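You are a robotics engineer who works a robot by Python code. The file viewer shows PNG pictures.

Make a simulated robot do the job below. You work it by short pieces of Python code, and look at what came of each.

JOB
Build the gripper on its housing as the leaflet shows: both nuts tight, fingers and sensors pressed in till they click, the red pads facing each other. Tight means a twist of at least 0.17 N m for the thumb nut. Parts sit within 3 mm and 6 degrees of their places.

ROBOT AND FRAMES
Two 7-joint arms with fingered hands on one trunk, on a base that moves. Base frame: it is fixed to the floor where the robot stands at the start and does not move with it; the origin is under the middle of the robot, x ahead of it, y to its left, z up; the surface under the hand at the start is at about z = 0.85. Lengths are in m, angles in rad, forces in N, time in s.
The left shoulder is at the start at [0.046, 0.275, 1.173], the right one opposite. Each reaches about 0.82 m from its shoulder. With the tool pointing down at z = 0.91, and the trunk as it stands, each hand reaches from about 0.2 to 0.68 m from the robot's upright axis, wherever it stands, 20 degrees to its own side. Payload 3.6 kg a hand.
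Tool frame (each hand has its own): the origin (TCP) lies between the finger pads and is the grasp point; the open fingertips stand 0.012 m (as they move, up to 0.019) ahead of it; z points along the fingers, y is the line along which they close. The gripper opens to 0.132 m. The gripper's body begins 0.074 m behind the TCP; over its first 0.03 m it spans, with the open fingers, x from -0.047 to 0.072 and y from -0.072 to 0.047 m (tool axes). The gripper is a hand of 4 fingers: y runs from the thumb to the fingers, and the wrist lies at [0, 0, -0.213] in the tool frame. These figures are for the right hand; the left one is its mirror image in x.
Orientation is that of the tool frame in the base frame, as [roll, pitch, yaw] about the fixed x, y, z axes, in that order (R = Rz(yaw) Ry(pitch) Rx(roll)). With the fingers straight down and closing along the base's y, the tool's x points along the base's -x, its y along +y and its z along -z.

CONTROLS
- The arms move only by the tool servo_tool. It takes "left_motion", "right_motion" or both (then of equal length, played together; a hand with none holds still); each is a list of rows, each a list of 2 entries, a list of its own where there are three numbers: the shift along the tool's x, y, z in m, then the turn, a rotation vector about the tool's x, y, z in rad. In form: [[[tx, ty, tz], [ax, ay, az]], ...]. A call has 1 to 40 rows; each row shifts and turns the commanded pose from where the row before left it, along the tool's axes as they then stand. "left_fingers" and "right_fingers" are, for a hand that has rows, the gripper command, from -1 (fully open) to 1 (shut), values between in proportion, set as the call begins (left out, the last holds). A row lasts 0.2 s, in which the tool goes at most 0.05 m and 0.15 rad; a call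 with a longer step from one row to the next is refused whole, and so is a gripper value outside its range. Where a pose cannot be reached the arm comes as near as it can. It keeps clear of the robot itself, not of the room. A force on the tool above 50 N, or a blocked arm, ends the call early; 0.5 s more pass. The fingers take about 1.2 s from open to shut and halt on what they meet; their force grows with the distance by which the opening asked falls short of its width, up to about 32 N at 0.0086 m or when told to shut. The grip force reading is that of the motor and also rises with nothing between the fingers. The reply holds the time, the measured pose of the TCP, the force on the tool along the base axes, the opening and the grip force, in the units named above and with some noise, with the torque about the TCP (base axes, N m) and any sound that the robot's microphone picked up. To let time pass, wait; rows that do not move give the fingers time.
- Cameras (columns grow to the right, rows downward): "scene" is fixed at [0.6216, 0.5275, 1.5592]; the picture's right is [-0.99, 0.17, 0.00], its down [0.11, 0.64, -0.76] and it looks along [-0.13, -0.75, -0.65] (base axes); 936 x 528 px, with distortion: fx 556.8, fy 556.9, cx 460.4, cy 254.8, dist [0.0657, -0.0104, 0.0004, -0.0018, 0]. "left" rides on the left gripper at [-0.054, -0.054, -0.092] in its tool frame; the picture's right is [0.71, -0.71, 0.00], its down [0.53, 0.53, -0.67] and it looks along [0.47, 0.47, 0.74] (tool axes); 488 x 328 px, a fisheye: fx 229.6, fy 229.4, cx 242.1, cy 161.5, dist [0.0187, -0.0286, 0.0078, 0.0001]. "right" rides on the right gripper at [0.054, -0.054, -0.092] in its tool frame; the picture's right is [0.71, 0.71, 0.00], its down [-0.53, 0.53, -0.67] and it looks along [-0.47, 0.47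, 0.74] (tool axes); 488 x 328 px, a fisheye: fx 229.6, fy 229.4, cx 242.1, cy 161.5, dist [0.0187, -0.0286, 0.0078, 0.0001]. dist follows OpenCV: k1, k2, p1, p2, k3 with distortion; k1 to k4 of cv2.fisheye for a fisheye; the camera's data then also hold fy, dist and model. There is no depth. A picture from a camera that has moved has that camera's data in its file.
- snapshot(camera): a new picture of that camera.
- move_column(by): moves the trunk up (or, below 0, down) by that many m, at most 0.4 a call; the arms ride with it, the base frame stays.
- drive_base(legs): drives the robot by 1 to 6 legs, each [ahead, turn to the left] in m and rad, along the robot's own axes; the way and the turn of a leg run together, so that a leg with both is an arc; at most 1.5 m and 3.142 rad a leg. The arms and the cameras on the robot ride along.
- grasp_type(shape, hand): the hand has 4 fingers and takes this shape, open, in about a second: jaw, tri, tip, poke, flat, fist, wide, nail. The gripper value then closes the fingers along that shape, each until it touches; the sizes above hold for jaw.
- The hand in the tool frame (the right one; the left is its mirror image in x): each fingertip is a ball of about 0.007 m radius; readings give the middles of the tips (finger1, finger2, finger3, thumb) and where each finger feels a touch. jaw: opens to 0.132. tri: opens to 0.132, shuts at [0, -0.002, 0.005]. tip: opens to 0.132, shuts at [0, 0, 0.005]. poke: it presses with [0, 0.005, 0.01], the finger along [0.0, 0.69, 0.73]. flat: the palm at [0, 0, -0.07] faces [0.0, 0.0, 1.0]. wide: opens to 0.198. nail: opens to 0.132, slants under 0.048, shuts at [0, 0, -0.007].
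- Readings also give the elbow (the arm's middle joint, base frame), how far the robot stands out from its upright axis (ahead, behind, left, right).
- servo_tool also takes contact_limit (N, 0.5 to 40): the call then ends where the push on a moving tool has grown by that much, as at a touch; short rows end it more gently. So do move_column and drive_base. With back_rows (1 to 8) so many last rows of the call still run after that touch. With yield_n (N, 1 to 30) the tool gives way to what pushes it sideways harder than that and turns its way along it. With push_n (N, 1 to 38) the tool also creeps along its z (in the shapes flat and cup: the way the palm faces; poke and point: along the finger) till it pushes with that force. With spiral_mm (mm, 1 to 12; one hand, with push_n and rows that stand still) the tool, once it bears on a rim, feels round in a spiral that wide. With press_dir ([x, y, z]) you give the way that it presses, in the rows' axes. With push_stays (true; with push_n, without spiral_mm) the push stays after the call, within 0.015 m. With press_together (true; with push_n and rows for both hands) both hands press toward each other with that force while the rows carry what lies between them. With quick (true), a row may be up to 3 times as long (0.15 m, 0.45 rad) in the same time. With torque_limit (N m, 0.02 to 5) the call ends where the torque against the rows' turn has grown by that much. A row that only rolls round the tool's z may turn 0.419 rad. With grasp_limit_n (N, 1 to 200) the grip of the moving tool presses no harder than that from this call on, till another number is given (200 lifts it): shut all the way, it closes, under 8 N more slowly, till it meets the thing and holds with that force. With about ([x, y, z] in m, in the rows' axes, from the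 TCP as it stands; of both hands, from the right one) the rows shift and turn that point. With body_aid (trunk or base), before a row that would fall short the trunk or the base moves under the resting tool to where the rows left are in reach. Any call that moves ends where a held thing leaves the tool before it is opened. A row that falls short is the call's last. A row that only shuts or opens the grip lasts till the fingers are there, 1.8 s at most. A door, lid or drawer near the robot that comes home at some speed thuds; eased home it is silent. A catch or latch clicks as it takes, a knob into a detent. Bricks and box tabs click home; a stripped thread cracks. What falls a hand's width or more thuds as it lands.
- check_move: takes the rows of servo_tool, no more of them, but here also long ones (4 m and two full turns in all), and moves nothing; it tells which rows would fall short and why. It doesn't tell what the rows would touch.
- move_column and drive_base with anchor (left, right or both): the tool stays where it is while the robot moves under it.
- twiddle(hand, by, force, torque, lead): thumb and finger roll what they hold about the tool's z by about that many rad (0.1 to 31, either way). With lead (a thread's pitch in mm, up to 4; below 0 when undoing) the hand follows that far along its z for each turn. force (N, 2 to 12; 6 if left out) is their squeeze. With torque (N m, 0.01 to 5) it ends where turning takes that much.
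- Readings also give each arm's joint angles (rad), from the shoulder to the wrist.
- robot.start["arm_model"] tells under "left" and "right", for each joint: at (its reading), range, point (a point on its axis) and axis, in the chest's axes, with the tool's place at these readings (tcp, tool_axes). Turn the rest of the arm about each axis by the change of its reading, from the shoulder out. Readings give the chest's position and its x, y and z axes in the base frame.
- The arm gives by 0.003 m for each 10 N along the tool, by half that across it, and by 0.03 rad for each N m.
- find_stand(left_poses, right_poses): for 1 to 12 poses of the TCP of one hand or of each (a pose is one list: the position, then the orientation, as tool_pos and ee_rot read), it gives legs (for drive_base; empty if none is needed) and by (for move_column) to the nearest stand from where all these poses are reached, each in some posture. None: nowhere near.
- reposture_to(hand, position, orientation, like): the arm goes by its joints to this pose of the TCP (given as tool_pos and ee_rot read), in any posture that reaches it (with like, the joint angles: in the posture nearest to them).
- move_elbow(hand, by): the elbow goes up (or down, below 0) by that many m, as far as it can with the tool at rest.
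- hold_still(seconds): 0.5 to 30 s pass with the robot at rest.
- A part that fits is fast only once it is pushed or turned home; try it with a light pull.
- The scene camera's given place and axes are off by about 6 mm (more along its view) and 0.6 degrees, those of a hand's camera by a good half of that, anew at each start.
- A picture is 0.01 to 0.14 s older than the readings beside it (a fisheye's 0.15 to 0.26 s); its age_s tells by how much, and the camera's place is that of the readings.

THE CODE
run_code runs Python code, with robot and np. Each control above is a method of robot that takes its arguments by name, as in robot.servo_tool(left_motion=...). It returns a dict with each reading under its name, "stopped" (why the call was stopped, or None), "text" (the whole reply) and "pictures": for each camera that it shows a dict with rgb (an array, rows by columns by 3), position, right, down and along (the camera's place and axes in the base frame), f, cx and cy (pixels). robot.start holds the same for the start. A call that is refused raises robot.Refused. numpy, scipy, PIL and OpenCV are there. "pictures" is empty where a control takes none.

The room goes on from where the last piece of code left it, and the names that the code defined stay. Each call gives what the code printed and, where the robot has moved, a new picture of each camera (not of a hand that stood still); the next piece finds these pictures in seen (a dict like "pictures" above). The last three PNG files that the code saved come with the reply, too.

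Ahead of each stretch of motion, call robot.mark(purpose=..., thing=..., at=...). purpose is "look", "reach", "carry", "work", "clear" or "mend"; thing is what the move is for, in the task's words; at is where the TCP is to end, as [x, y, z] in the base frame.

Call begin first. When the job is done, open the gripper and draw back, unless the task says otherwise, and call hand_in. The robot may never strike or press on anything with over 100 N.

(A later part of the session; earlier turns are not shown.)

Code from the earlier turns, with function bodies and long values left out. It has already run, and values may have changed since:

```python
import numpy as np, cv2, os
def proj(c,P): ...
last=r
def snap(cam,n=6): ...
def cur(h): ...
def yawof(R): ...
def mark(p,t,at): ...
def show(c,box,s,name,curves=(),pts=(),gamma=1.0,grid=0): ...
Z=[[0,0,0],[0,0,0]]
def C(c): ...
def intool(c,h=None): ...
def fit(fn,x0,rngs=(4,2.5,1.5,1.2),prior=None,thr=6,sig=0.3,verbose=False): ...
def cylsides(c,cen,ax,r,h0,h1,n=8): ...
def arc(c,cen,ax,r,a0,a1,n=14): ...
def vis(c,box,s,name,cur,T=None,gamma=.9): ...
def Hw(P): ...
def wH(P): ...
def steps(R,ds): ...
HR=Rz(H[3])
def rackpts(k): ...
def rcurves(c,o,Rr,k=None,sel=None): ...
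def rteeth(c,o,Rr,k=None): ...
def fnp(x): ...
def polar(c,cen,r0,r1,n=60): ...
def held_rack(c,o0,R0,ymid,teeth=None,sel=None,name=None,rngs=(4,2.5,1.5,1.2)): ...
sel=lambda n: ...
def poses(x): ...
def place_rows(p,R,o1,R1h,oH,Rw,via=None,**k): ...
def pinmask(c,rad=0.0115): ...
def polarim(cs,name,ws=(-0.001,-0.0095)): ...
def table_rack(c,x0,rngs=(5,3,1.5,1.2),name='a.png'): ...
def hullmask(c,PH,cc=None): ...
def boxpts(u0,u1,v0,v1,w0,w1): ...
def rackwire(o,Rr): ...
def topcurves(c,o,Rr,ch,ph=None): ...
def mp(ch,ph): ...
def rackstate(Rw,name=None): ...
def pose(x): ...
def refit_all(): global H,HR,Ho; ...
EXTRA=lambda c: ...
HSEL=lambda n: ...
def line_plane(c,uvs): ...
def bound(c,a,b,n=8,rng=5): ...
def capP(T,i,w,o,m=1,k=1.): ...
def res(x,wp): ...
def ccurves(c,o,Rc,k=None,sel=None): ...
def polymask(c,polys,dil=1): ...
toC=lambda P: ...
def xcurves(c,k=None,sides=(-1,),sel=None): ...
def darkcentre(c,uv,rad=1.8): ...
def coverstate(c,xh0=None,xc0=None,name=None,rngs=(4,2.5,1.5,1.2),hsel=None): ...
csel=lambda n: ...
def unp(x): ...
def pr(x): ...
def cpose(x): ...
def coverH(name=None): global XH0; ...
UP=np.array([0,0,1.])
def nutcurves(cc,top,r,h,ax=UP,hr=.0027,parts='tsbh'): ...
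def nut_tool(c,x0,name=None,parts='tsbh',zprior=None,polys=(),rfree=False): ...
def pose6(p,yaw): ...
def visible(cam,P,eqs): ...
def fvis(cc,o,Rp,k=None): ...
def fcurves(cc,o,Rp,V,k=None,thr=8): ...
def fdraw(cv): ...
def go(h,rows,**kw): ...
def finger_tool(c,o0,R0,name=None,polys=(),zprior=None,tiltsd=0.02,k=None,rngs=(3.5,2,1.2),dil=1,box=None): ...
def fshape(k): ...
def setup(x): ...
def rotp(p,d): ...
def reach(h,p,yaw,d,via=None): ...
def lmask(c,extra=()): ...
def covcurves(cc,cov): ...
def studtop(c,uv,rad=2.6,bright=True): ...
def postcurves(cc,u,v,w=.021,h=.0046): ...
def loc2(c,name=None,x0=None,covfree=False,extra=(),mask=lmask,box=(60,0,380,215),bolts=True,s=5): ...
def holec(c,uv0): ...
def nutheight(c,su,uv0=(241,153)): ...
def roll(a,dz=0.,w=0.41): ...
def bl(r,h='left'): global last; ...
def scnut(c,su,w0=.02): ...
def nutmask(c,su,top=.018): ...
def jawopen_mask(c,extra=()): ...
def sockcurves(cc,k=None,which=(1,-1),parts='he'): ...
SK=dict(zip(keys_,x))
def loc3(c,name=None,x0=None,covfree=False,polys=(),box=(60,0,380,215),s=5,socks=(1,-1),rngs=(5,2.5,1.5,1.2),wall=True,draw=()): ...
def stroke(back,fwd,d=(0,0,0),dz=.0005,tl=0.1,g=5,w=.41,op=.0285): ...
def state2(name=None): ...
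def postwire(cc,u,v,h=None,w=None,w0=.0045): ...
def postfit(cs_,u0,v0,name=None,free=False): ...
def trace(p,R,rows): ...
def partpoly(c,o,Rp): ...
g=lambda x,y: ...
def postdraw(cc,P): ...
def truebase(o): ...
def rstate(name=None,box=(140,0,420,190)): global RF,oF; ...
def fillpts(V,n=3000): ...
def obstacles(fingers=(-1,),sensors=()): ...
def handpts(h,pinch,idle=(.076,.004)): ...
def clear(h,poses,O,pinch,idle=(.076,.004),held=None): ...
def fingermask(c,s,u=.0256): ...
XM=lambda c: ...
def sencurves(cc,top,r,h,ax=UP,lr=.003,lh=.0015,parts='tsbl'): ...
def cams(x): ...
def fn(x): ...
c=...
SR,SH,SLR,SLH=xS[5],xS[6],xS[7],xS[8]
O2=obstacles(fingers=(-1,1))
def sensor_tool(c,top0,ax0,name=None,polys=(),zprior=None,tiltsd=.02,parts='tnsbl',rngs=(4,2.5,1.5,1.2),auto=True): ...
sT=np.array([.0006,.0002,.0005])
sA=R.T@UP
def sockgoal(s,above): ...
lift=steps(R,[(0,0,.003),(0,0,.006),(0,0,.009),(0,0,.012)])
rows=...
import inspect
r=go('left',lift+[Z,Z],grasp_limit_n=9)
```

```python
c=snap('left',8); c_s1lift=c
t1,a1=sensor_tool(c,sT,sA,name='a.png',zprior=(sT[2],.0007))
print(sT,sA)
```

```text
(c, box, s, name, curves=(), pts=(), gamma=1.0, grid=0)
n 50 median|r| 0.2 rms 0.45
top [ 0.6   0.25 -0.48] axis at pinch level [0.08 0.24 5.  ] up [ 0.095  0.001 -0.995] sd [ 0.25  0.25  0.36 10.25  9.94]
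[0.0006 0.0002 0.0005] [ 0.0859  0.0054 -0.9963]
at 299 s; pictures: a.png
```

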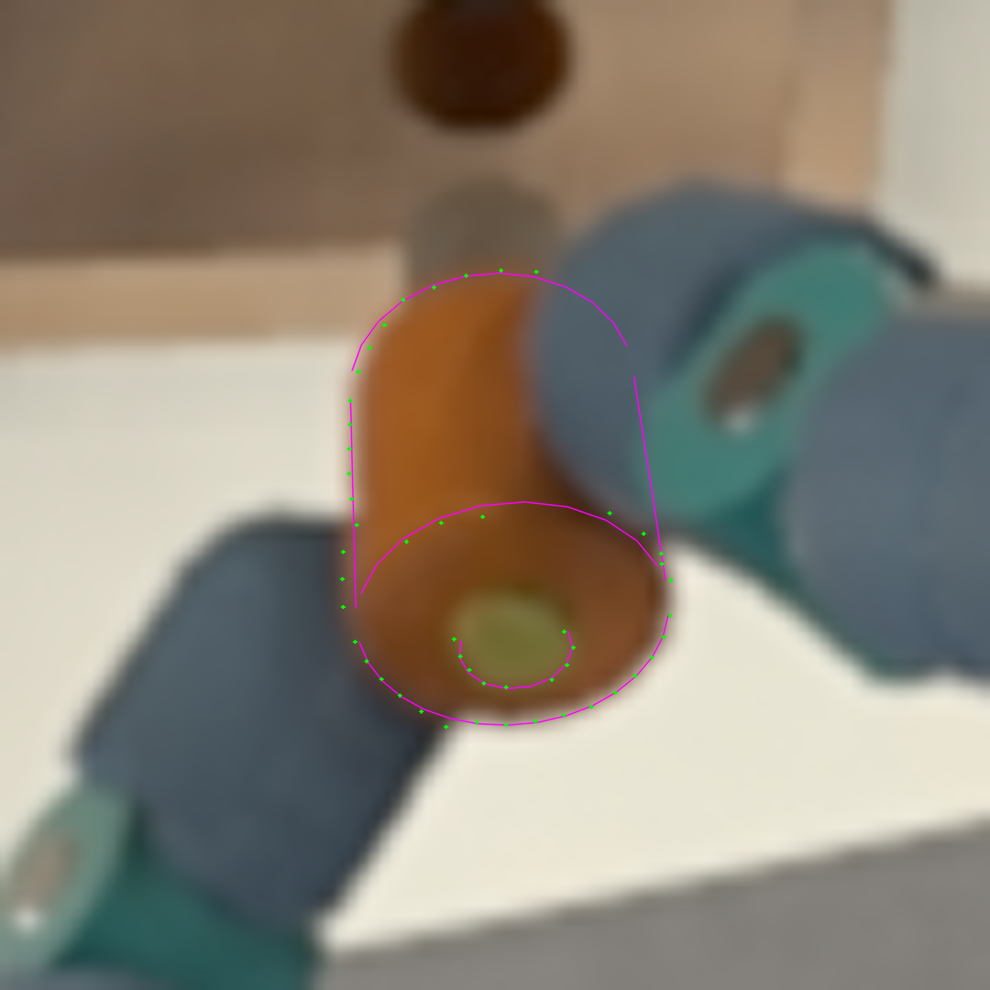

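```python
ct=intool(c)
def circ3(cen,ax,r,n=48):
    e1=np.cross(ax,[0,1,0]); e1/=np.linalg.norm(e1); e2=np.cross(ax,e1); t=np.linspace(0,2*np.pi,n)
    return cen+r*(np.outer(np.cos(t),e1)+np.outer(np.sin(t),e2))
cur_=[proj(ct,circ3(t1-a1*(SH+L),a1,.005)) for L in (.008,.010,.012)]
show(c,(215,100,265,170),16,'a.png',curves=cur_,gamma=.7)
```

```text
at 299 s; pictures: a.png
```

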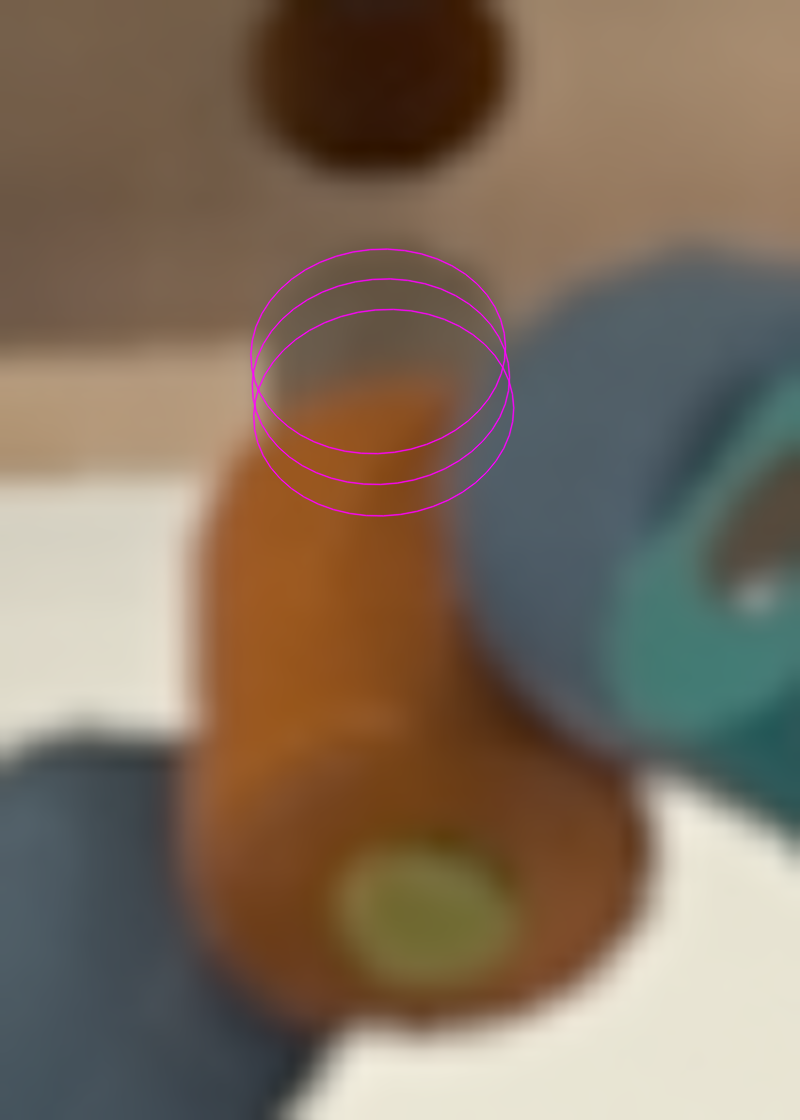

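```python
p0,R0=cur('left')
tr=trace(p0,R0,rows)
for p,R in tr[::3]+[tr[-1]]: print(np.round(wH(p)*1000,1),round(yawof(R),1))
mark('carry','sensor',sockgoal(-1,0))
r=go('left',rows+[Z,Z])
bl(r)
```

```text
[250.1  45.9  13.7] 190.2
[241.3  46.2  57.2] 211.9
[194.9  47.4  70.2] 235.8
[146.3  48.7  77.3] 259.7
[97.8 49.9 84.4] 283.6
[49.  49.1 89.2] 307.5
[ 0.3 43.4 88.8] 331.3
[-39.   38.5  68.5] 338.8
[-40.1  38.3  28.9] 338.8
[-40.1  38.2  24.2] 338.8
t 304.5 stopped: None | tool_pos=[0.3943, -0.2573, 0.9402] wrist_force=[-0.4, 0.0, -0.2] moment=[-0.02, -0.03, 0.0] width=0.0122 gripper_force=8.2 joint angles=[2.129, 0.218, -1.749, 1.815, -1.265, 0.942, 3.007]
   > left_touch: [-, [0.0001, 0.007, 0.0052], -, [0.0001, -0.0081, 0.0054]]
   > left joints allow a turn about the tool's z of: [5.934, 0.0]
   pose [ 0.3963 -0.257   0.9406] yaw 338.58 z [ 0.081  -0.0385 -0.996 ] tips [[-0.0757, -0.0003, 0.0043], [0.0007, 0.0104, 0.0053], [0.0741, -0.0006, 0.004], [-0.0001, -0.0124, 0.0049]]
t 304.5 stop: None | pos [0.3943, -0.2573, 0.9402] F [-0.4, 0.0, -0.2] M [-0.02, -0.03, 0.0] w 0.0122 g 8.2 j7 3.007
   > left_touch: [-, [0.0001, 0.007, 0.0052], -, [0.0001, -0.0081, 0.0054]]
at 305 s; pictures: scene, left
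```

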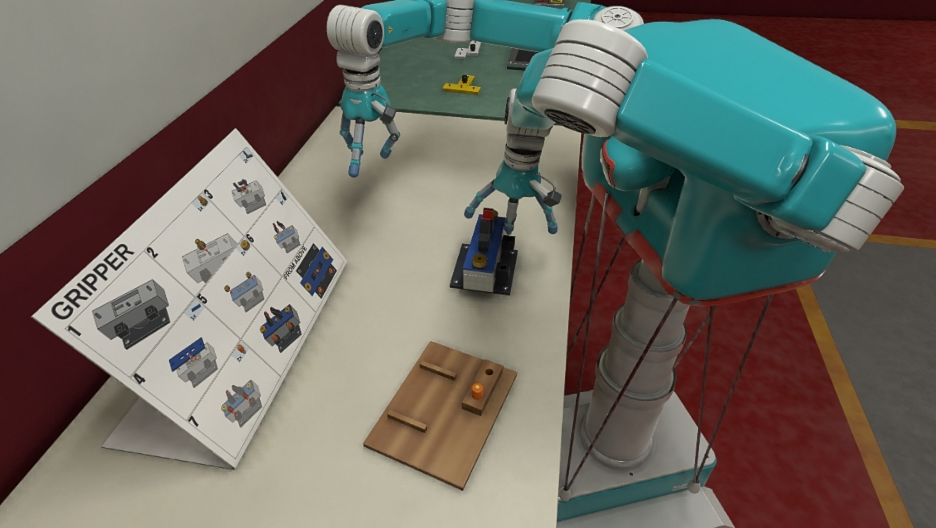

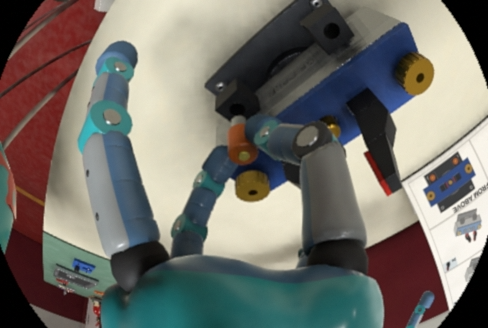

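```python
c=snap('left',10); c_s1a=c
LP=[[(74,30),(140,35),(136,80),(134,112),(140,160),(160,250),(100,262),(76,140)], [(246,116),(262,112),(300,122),(330,120),(345,145),(372,250),(305,255),(303,163),(262,155),(246,140)], [(218,144),(234,168),(200,256),(165,256),(196,165)],[(228,115),(247,113),(260,165),(226,168)]]
p,R=loc3(c,'a.png',polys=LP+[nutmask(c,.066),nutmask(c,-.066),fingermask(c,1),fingermask(c,-1)],box=(190,0,450,215),s=6)
t2,a2=sensor_tool(c,t1,a1,name='b.png',zprior=(t1[2],.0005))
```

```text
n 156 median|r| 0.19 rms 0.4
corr [-0.27  0.65 -1.19 -1.2  -0.07  1.35  0.2   0.2  -9.  ] sd [0.07 0.07 0.1 ] 
 tcp in H [-39.53  37.87  25.3 ] z in H [-0.0076 -0.0899 -0.9959] yaw 338.66
n 43 median|r| 0.34 rms 0.64
top [ 0.85 -0.95 -0.85] axis at pinch level [ 0.39 -0.83  5.  ] up [ 0.079 -0.02  -0.997] sd [ 0.24  0.26  0.38  9.7  10.65]
at 305 s; pictures: a.png, b.png
```

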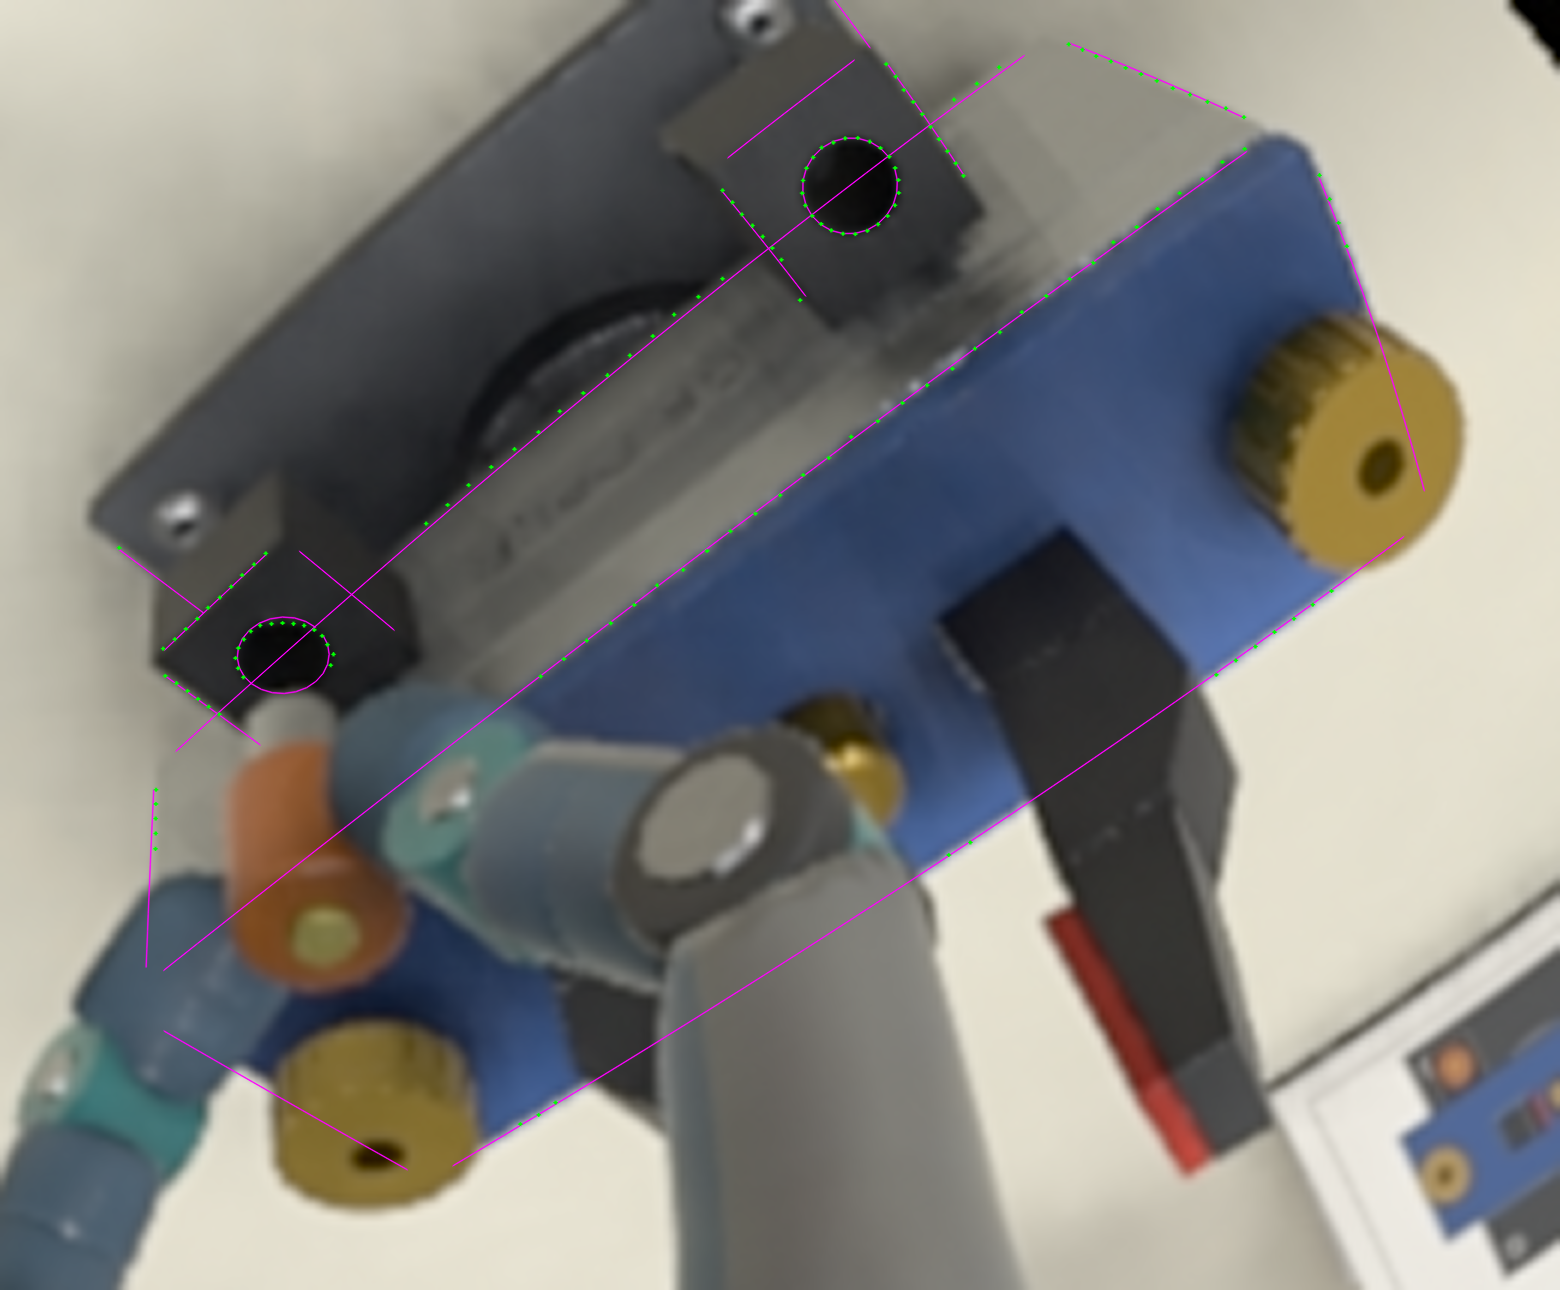

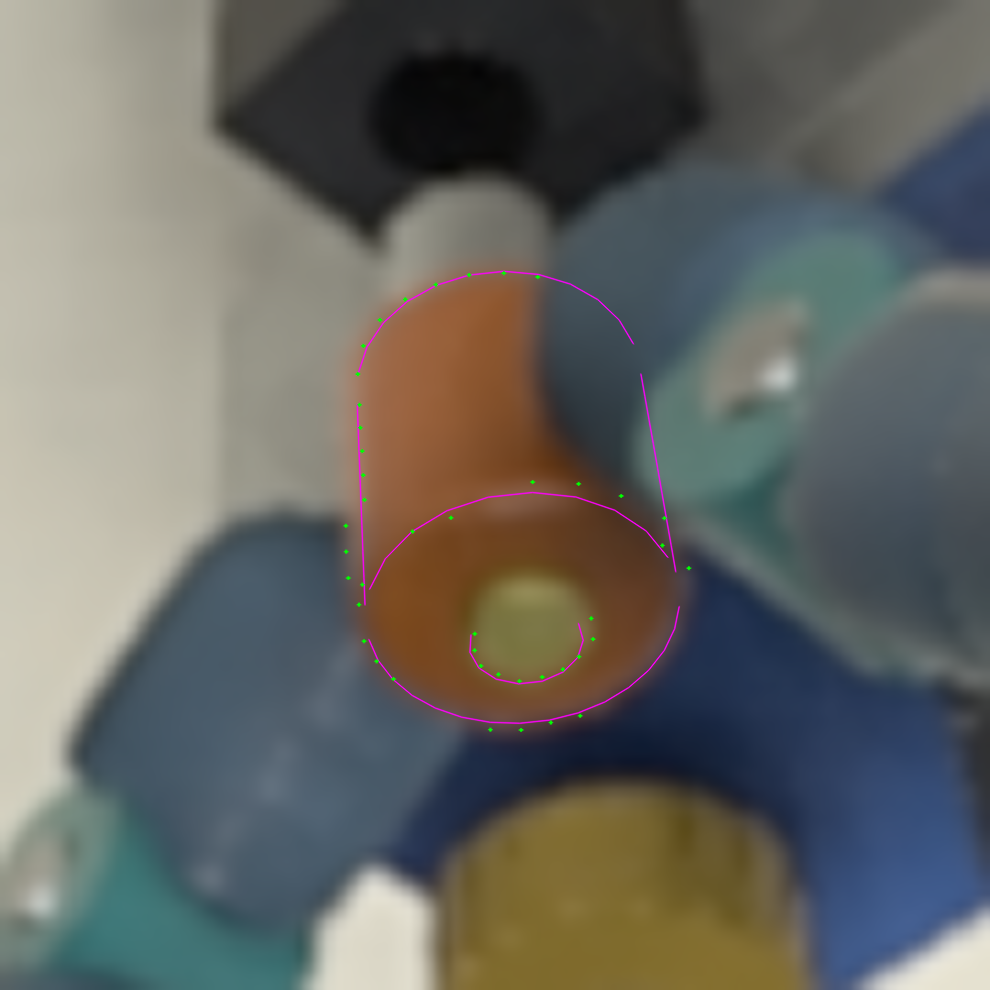

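```python
PR,PL=.0048,.012
def senfit(c,top0,ax0,name=None,zprior=(0,.0005),yprior=None,tiltsd=.03,peg=True,free=False,polys=None,rngs=(4,2.5,1.5,1.2),parts='tsbl'):
    ct=intool(c); polymask(c,polys if polys is not None else [[(245,118),(262,110),(300,120),(300,160),(260,153),(247,140)]],dil=1)
    def ax(x): a=ax0+np.r_[x[3:5],0]; return a/np.linalg.norm(a)
    def fn(x):
        a=ax(x); out=[(c,uv,o) for uv,o in sencurves(ct,x[:3],SR,SH,a,SLR,SLH,parts)]
        if peg:
            out.append((c,proj(ct,arc(ct,x[:3]-a*(SH+x[6]),a,x[5],-85,85,14)),dict(thr=4)))
            out+=[(c,proj(ct,s_),dict(thr=4)) for s_ in cylsides(ct,x[:3]-a*SH,a,x[5],-x[6]+.0005,-.007,4)]
        return out
    pr=lambda x:np.r_[x[3:5]/tiltsd,(x[:3]-top0)/.004,(x[2]-zprior[0])/zprior[1],(x[5:]-[PR,PL])/(np.array([.001,.002]) if free else 1e-5),((x[1]+ax(x)[1]*(.005-x[2])/ax(x)[2]-yprior[0])/yprior[1] if yprior else 0)]
    x,sd,T=fit(fn,np.r_[top0,0,0,PR,PL],rngs=rngs,prior=pr,verbose=True); a=ax(x)
    print('top',np.round(x[:3]*1000,2),'pinch',np.round((x[:3]+a*(.005-x[2])/a[2])*1000,2),'tip',np.round((x[:3]-a*(SH+x[6]))*1000,2),'up',np.round(a,3),'peg',np.round(x[5:]*1000,2),'sd',np.round(sd*1000,2))
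    if name:
        uv=proj(ct,x[:3]-a*.012).astype(int); vis(c,(uv[0]-45,uv[1]-45,uv[0]+45,uv[1]+45),11,name,[u for _,u,_ in fn(x)],T,gamma=.7)
    return x[:3],a
for zp in (.0005,-.0005):
    senfit(c_s1lift,t1,a1,'a.png',zprior=(zp,.0001),free=True)
    t2,a2=senfit(c_s1a,t2,a1,'b.png',zprior=(zp,.0001),free=True)
    tip=p+R@(t2-a2*(SH+PL)); print('  tip in H',np.round(wH(tip)*1000,2),'top in H',np.round(wH(p+R@t2)*1000,2),'axis H',np.round(HR.T@R@a2,3))
```

```text
n 56 median|r| 0.21 rms 0.39
top [1.2  1.   0.45] pinch [0.76 0.89 5.  ] tip [-1.75  0.28 30.69] up [ 0.097  0.023 -0.995] peg [ 4.71 12.68] sd [ 0.13  0.13  0.1  12.21 12.05  0.16  0.54]
n 53 median|r| 0.29 rms 0.49
top [ 2.05 -0.19  0.45] pinch [ 1.47 -0.1   5.  ] tip [-1.71  0.4  30.18] up [ 0.125 -0.02  -0.992] peg [ 5.01 12.25] sd [ 0.14  0.13  0.1  12.72 11.39  0.19  0.55]
  tip in H [-40.15  36.86  -4.66] top in H [-39.35  35.79  25.03] axis H [ 0.027 -0.036  0.999]
n 57 median|r| 0.2 rms 0.36
top [ 0.49  0.28 -0.53] pinch [0.03 0.21 5.  ] tip [-2.02 -0.08 29.83] up [ 0.082  0.012 -0.997] peg [ 4.72 12.75] sd [ 0.12  0.12  0.1  11.37 11.05  0.15  0.52]
n 52 median|r| 0.26 rms 0.42
top [ 1.32 -0.86 -0.52] pinch [ 0.73 -0.68  5.  ] tip [-1.9   0.13 29.53] up [ 0.107 -0.033 -0.994] peg [ 5.01 12.52] sd [ 0.13  0.12  0.1  11.46 10.51  0.19  0.55]
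  tip in H [-39.85  37.1   -3.76] top in H [-38.67  36.6   25.93] axis H [ 0.04  -0.017  0.999]
at 305 s; pictures: a.png, b.png
```

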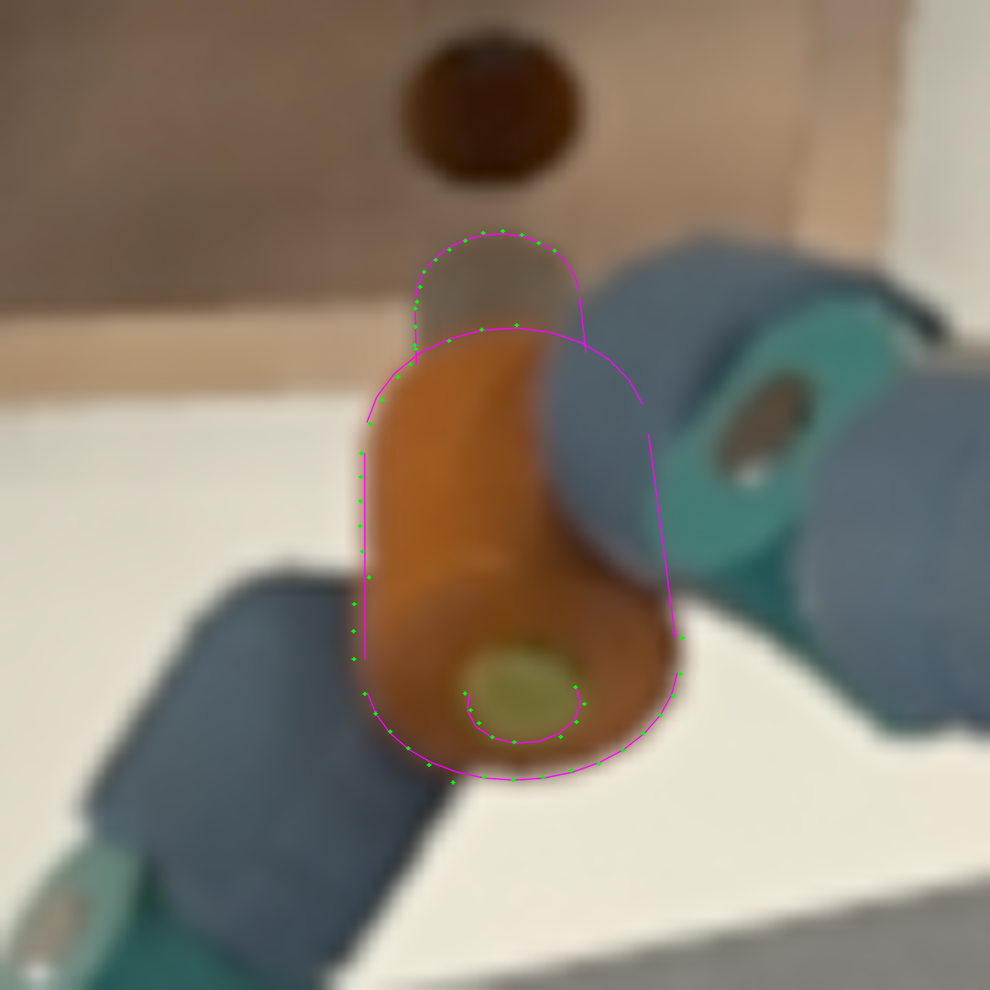

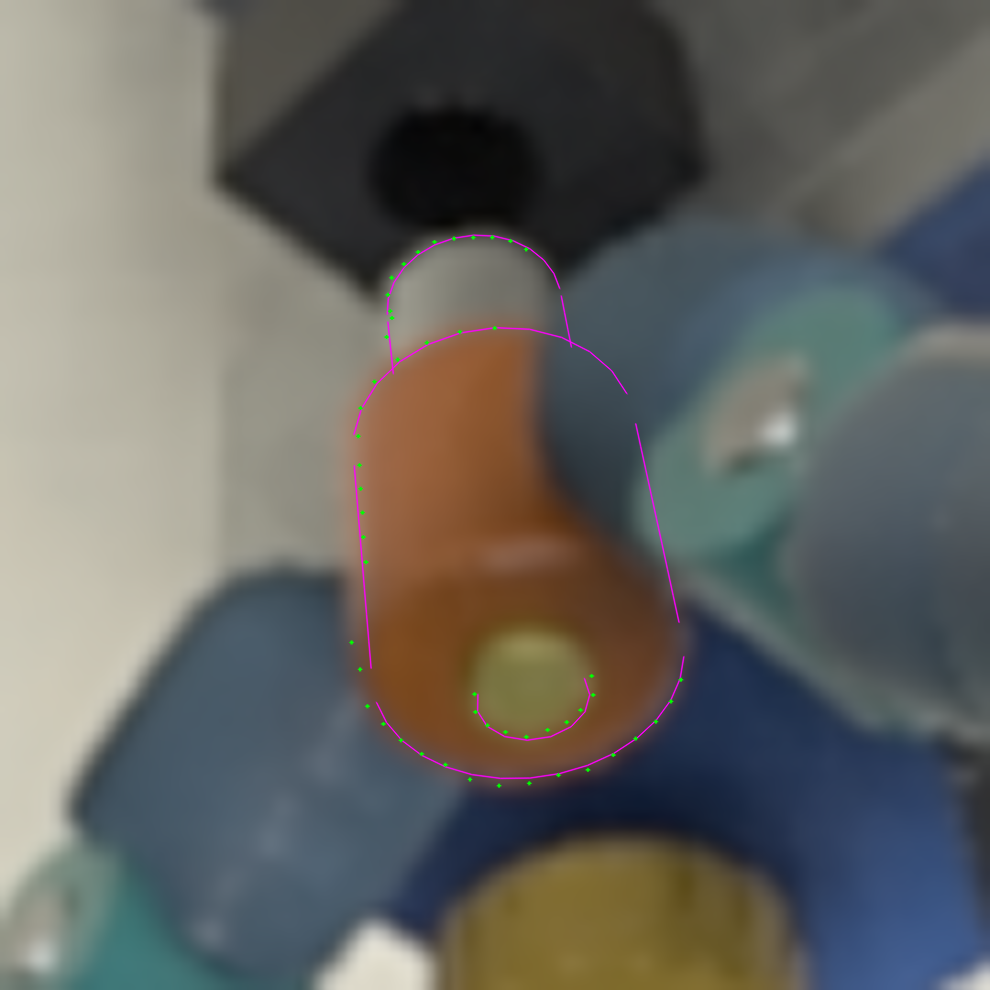

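```python
tip=wH(p+R@(t2-a2*(SH+PL)))
d=np.array([-SK['u'],SK['v'],SK['w']+.0018])-tip; print(np.round(d*1000,2))
rows=steps(R,[HR@(d*np.array([a,a,b])) for a,b in ((.5,.25),(.35,.35),(.15,.25),(0,.15))])
mark('carry','sensor',p+HR@d)
r=go('left',rows+[Z,Z],contact_limit=3); bl(r)
c=snap('left',10); c_s1b=c
p,R=loc3(c,'a.png',polys=LP+[nutmask(c,.066),nutmask(c,-.066),fingermask(c,1),fingermask(c,-1)],box=(190,0,450,215),s=6)
t2,a2=senfit(c,t2,a2,'b.png',zprior=(-.0004,.0002))
tip=p+R@(t2-a2*(SH+PL)); print('  tip in H',np.round(wH(tip)*1000,2),'top in H',np.round(wH(p+R@t2)*1000,2),'axis H',np.round(HR.T@R@a2,3))
```

```text
[ -0.05   0.9  -12.44]
t 305.9 stopped: None | tool_pos=[0.3944, -0.2576, 0.9318] wrist_force=[0.3, -0.5, 0.3] moment=[-0.01, -0.03, 0.0] width=0.0105 gripper_force=8.9 joint angles=[2.133, 0.201, -1.778, 1.813, -1.271, 0.908, 3.014]
   > left_touch: [-, [-0.0006, 0.008, 0.0053], -, [0.0003, -0.0077, 0.0054]]
   > left joints allow a turn about the tool's z of: [5.934, 0.0]
   pose [ 0.3953 -0.2555  0.9319] yaw 338.59 z [ 0.0803 -0.039  -0.996 ] tips [[-0.0757, -0.0003, 0.0043], [-0.0001, 0.0116, 0.0048], [0.0741, -0.0006, 0.004], [-0.0001, -0.0124, 0.0049]]
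t 305.9 stop: None | pos [0.3944, -0.2576, 0.9318] F [0.3, -0.5, 0.3] M [-0.01, -0.03, 0.0] w 0.0105 g 8.9 j7 3.014
   > left_touch: [-, [-0.0006, 0.008, 0.0053], -, [0.0003, -0.0077, 0.0054]]
n 144 median|r| 0.22 rms 0.44
corr [ 0.4  -0.41 -1.03 -0.61 -0.34  1.12  0.2   0.2  -9.  ] sd [0.07 0.06 0.09] 
 tcp in H [-39.29  38.37  16.68] z in H [-0.0077 -0.0895 -0.996 ] yaw 338.66
n 57 median|r| 0.28 rms 0.57
top [ 1.11 -0.29 -0.49] pinch [ 0.41 -0.22  5.  ] tip [-2.64  0.07 28.98] up [ 0.126 -0.012 -0.992] peg [ 4.8 12. ] sd [0.15 0.15 0.19 5.65 5.79 0.01 0.01]
  tip in H [-39.58  38.41 -12.42] top in H [-39.    37.31  17.27] axis H [ 0.019 -0.037  0.999]
at 306 s; pictures: scene, left, a.png, b.png
```

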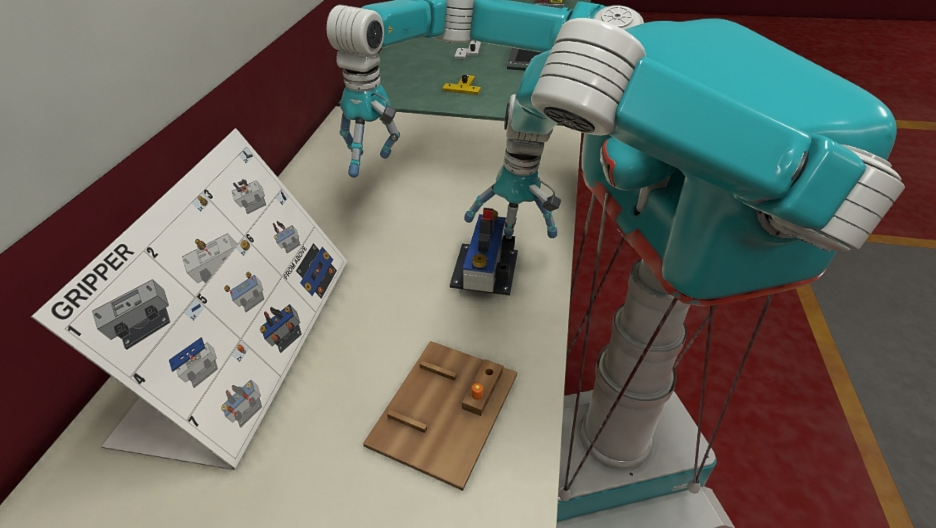

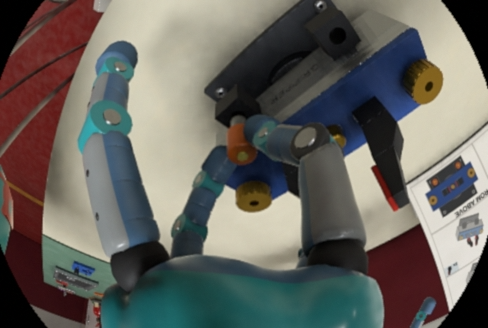

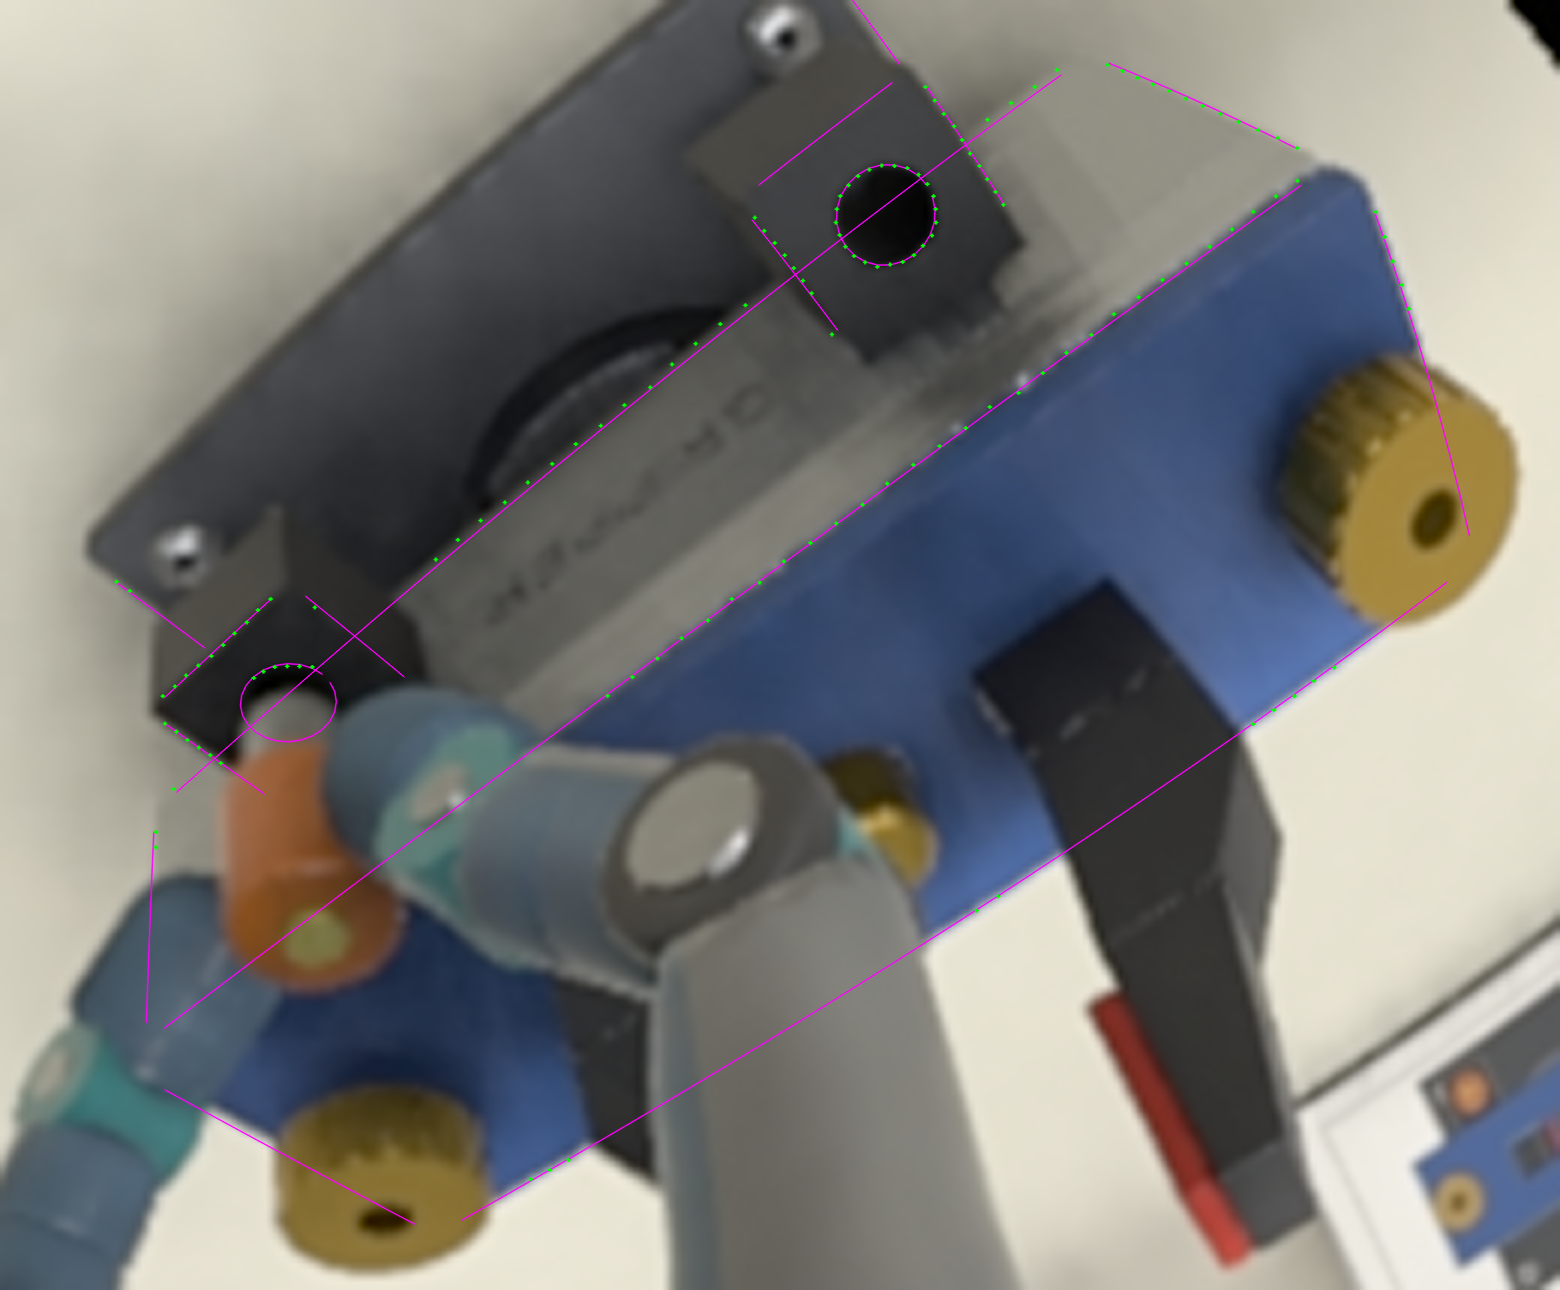

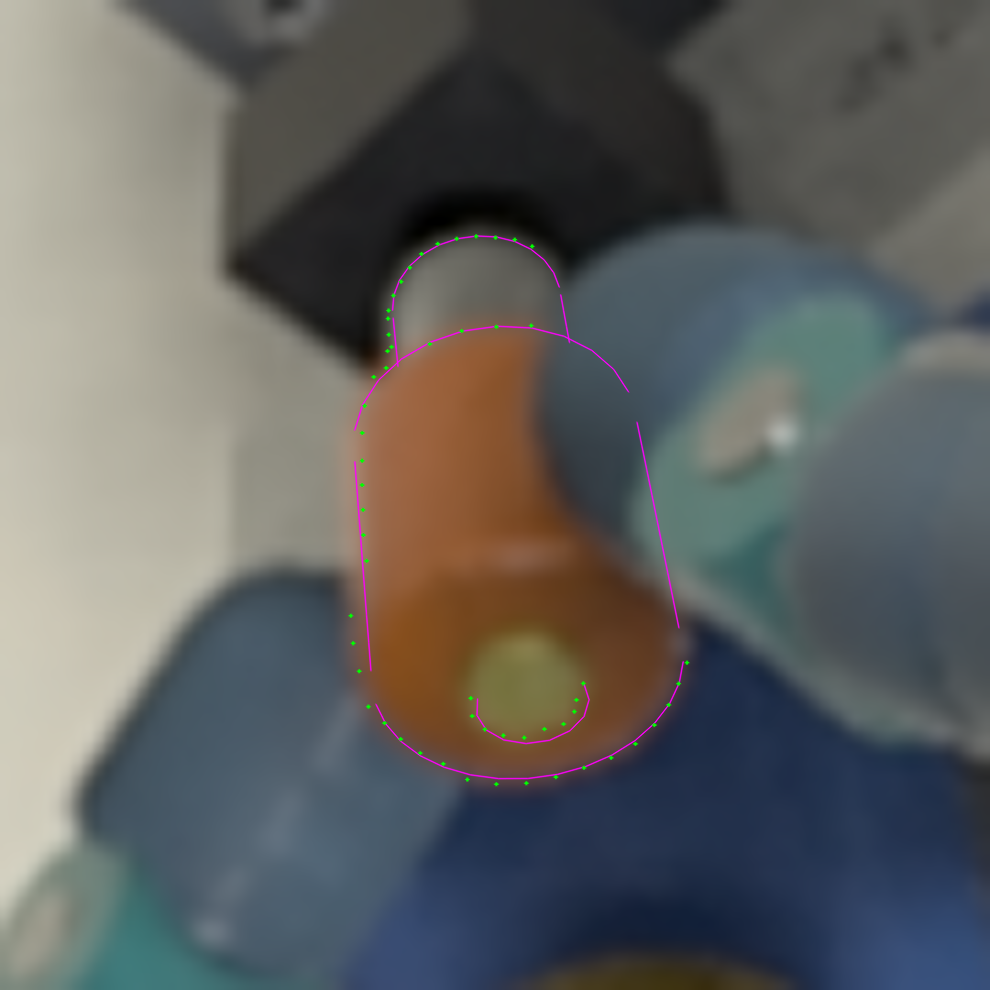

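```python
print(last['text'][:1500])
pp,RR=cur('left'); print(np.round(wH(pp)*1000,1))
print(robot.check_move(left_motion=steps(R,[[0,0,-.004]]*5))['text'])
print([ (j['at'],j['range']) for j in robot.start['arm_model']['left']['joints']] if 'joints' in robot.start['arm_model']['left'] else robot.start['arm_model']['left'].keys())
```

```text
clock: 305.9
left_tool_pos: [0.3944, -0.2576, 0.9318]
left_ee_rot: [3.136, -0.088, -0.373]
left_wrist_force: [0.3, -0.5, 0.3]
left_mean force: [-0.34, -0.33, 0.2]
left_moment: [-0.01, -0.03, 0.0]
left_width: 0.0105
left_gripper_force: 8.9
left_shape: tip
left_fingertips: [[-0.0757, -0.0003, 0.0043], [-0.0001, 0.0116, 0.0048], [0.0741, -0.0006, 0.004], [-0.0001, -0.0124, 0.0049]]
left_touch: [-, [-0.0006, 0.008, 0.0053], -, [0.0003, -0.0077, 0.0054]]
left_joint angles: [2.133, 0.201, -1.778, 1.813, -1.271, 0.908, 3.014]
left_elbow: [0.3915, -0.0087, 1.3091]
right_tool_pos: [0.6282, -0.4027, 1.0277]
right_ee_rot: [3.141, 0.001, 1.201]
right_wrist_force: [-0.3, -0.5, 0.1]
right_mean force: [0.01, 0.35, -0.2]
right_moment: [0.03, 0.0, 0.01]
right_width: 0.0311
right_gripper_force: 0.0
right_shape: tip
right_fingertips: [[0.0938, -0.0007, -0.0073], [-0.0005, 0.0236, 0.006], [-0.0959, 0.0006, -0.0091], [-0.0004, -0.0229, 0.0047]]
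right_joint angles: [1.452, 0.92, -1.073, 1.492, -1.529, 1.744, -1.834]
right_elbow: [0.4358, -0.6136, 1.1911]
left joints allow a turn about the tool's z of: [5.934, 0.0]
trunk travel left (down, up): [-0.428, 0.248]
robot x, y, heading: [0.0947, -0.1992, 0.061]
stands out: [0.575, 0.254, 0.35, 0.506]
chest position: [0.1008, -0.1986, 1.152]
chest axes: [[0.9976, 0.0626, -0.0283], [-0.0626, 0.998, 0.0001], [0.0282, 0.0017, 0.9996]]
[-39.1  38.9  17.7]
left hand would fall short: row 1, 2, 3, 4, 5 (row 1: the arm would meet the robot's body; short by 0.004 m and 0.0 rad; another posture of the arm reaches the last pose; with body_aid the robot looks for a place from which the rows are in reach)
left fingertips at the last pose, as now bent (base frame): [[0.325, -0.229, 0.901], [0.391, -0.268, 0.907], [0.465, -0.284, 0.914], [0.4, -0.245, 0.907]]
dict_keys(['at', 'range', 'point', 'axis', 'slides', 'tcp', 'tool_axes'])
at 306 s; pictures: scene
```

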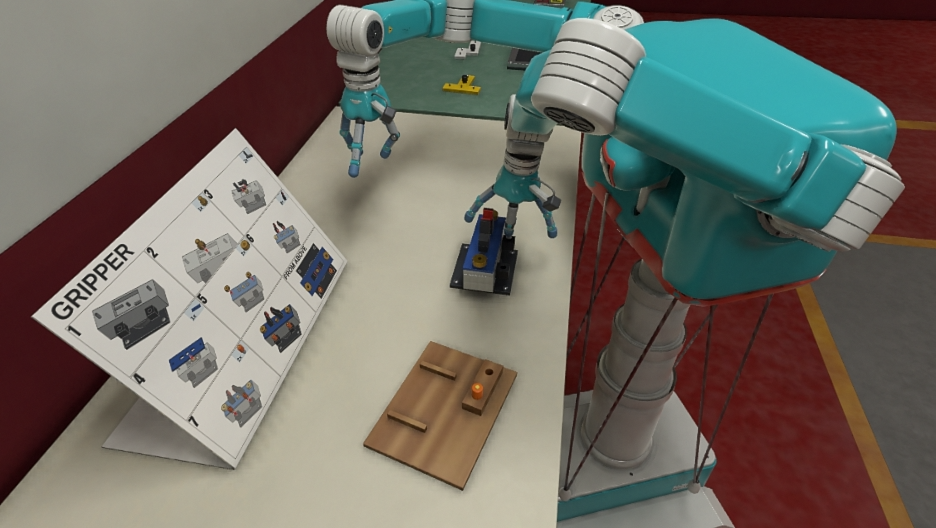

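```python
am=robot.start['arm_model']['left']; print(np.round(am['range'],3).tolist())
from scipy.spatial.transform import Rotation as Rot
def turnrows(R,deg,n,d=(0,0,0)):
    out=[];Rc=R.copy()
    for i in range(n):
        rv=Rc.T@np.array([0,0,np.radians(deg)/n]); out.append([(Rc.T@(np.array(d)/n)).tolist(),rv.tolist()]); Rc=Rc@Rot.from_rotvec(rv).as_matrix()
    return out,Rc
for deg in (-3,-6,-10,-15,-20):
    rw,R2=turnrows(R,deg,3)
    print(deg,robot.check_move(left_motion=rw+steps(R2,[[0,0,-.004]]*6))['text'].split('\n')[0][:230])
def pose6(p,R): return list(map(float,p))+list(map(float,Rot.from_matrix(R).as_euler('xyz')))
fs=robot.find_stand(left_poses=[pose6(p+[0,0,dz],R) for dz in (0,-.022)]); print(fs['text'])
```

```text
[[-1.152, 2.967], [-0.401, 2.566], [-2.566, 2.566], [0.035, 2.513], [-2.862, 2.862], [-2.007, 2.007], [-3.002, 3.002]]
-3 every row is in reach
-6 every row is in reach
-10 every row is in reach
-15 every row is in reach
-20 every row is in reach
legs: []
by: 0.0
at 306 s; pictures: scene
```

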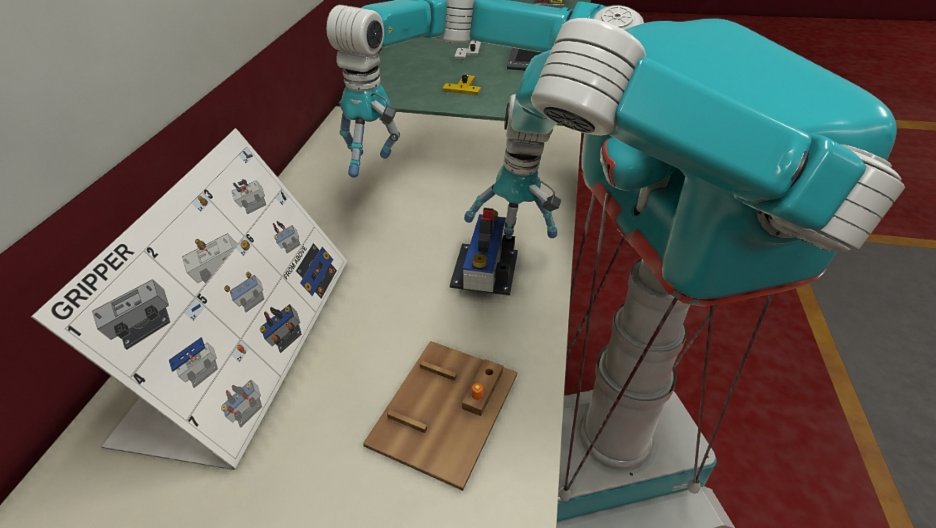

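```python
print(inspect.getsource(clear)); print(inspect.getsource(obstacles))
for deg in (0,-3,-4,-5,-6,-8):
    Rz=Rot.from_euler('z',deg,degrees=True).as_matrix(); R2=Rz@R
    pe=Hw([-SK['u'],SK['v'],SK['w']])+UP*SH-R2@np.array([.0005,0,-.0004])
    print(deg,end=' '); print(clear('left',[(pe+[0,0,dz],R2) for dz in (0,.008,.016)],O2))
```

```text
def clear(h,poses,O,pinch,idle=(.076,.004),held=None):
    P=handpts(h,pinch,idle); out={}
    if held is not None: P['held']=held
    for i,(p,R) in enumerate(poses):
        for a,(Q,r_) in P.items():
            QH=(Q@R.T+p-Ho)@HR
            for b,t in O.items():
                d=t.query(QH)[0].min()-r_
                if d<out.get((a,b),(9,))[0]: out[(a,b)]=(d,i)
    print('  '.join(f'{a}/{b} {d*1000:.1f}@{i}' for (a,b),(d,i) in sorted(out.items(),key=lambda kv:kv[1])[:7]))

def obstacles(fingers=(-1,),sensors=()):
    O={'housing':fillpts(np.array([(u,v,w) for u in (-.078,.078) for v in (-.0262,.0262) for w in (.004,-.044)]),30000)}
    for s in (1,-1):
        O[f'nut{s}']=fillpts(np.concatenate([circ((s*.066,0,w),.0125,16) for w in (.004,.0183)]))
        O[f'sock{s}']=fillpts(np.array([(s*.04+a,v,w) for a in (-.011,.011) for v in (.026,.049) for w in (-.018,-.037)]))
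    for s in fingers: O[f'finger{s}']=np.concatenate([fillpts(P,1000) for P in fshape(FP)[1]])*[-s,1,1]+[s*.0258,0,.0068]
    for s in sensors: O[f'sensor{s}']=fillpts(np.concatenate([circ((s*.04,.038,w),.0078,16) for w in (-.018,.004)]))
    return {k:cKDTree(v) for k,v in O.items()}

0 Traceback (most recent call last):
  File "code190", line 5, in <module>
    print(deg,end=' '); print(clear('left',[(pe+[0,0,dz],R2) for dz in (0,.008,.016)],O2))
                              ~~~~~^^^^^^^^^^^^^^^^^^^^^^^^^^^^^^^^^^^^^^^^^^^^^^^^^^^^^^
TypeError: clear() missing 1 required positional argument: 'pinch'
at 306 s; pictures: none, as the robot has not moved
```

```python
for deg in (0,-3,-4,-5,-6,-8):
    Rz=Rot.from_euler('z',deg,degrees=True).as_matrix(); R2=Rz@R
    pe=Hw([-SK['u'],SK['v'],SK['w']])+UP*SH-R2@np.array([.0005,0,-.0004])
    print(deg,end=' '); clear('left',[(pe+[0,0,dz],R2) for dz in (0,.008,.016)],O2,.012)
```

```text
0 idle1/housing -0.8@0  idle1/finger-1 1.4@0  pinch-1/housing 2.8@1  pinch1/housing 2.9@0  pinch-1/sock-1 3.6@0  pinch1/sock-1 3.8@0  palm/finger-1 12.3@0
-3 idle1/housing -0.9@0  pinch-1/housing 2.1@1  idle1/finger-1 3.2@0  pinch-1/sock-1 3.6@0  pinch1/housing 3.6@0  pinch1/sock-1 3.8@0  idle1/nut-1 11.6@0
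-4 idle1/housing -1.1@0  pinch-1/housing 1.8@1  pinch-1/sock-1 3.6@0  pinch1/sock-1 3.8@0  idle1/finger-1 3.8@0  pinch1/housing 3.8@0  idle1/nut-1 10.8@0
-5 idle1/housing -1.1@0  pinch-1/housing 1.6@1  pinch-1/sock-1 3.6@0  pinch1/sock-1 3.8@0  pinch1/housing 4.1@0  idle1/finger-1 4.4@0  idle1/nut-1 10.1@0
-6 idle1/housing -1.2@0  pinch-1/housing 1.3@1  pinch-1/sock-1 3.6@0  pinch1/sock-1 3.8@0  pinch1/housing 4.3@0  idle1/finger-1 5.1@0  idle1/nut-1 9.4@0
-8 idle1/housing -1.5@0  pinch-1/housing 0.7@0  pinch-1/sock-1 3.6@0  pinch1/sock-1 3.8@0  pinch1/housing 4.8@0  idle1/finger-1 6.5@0  idle1/nut-1 8.1@0
at 306 s; pictures: none, as the robot has not moved
```

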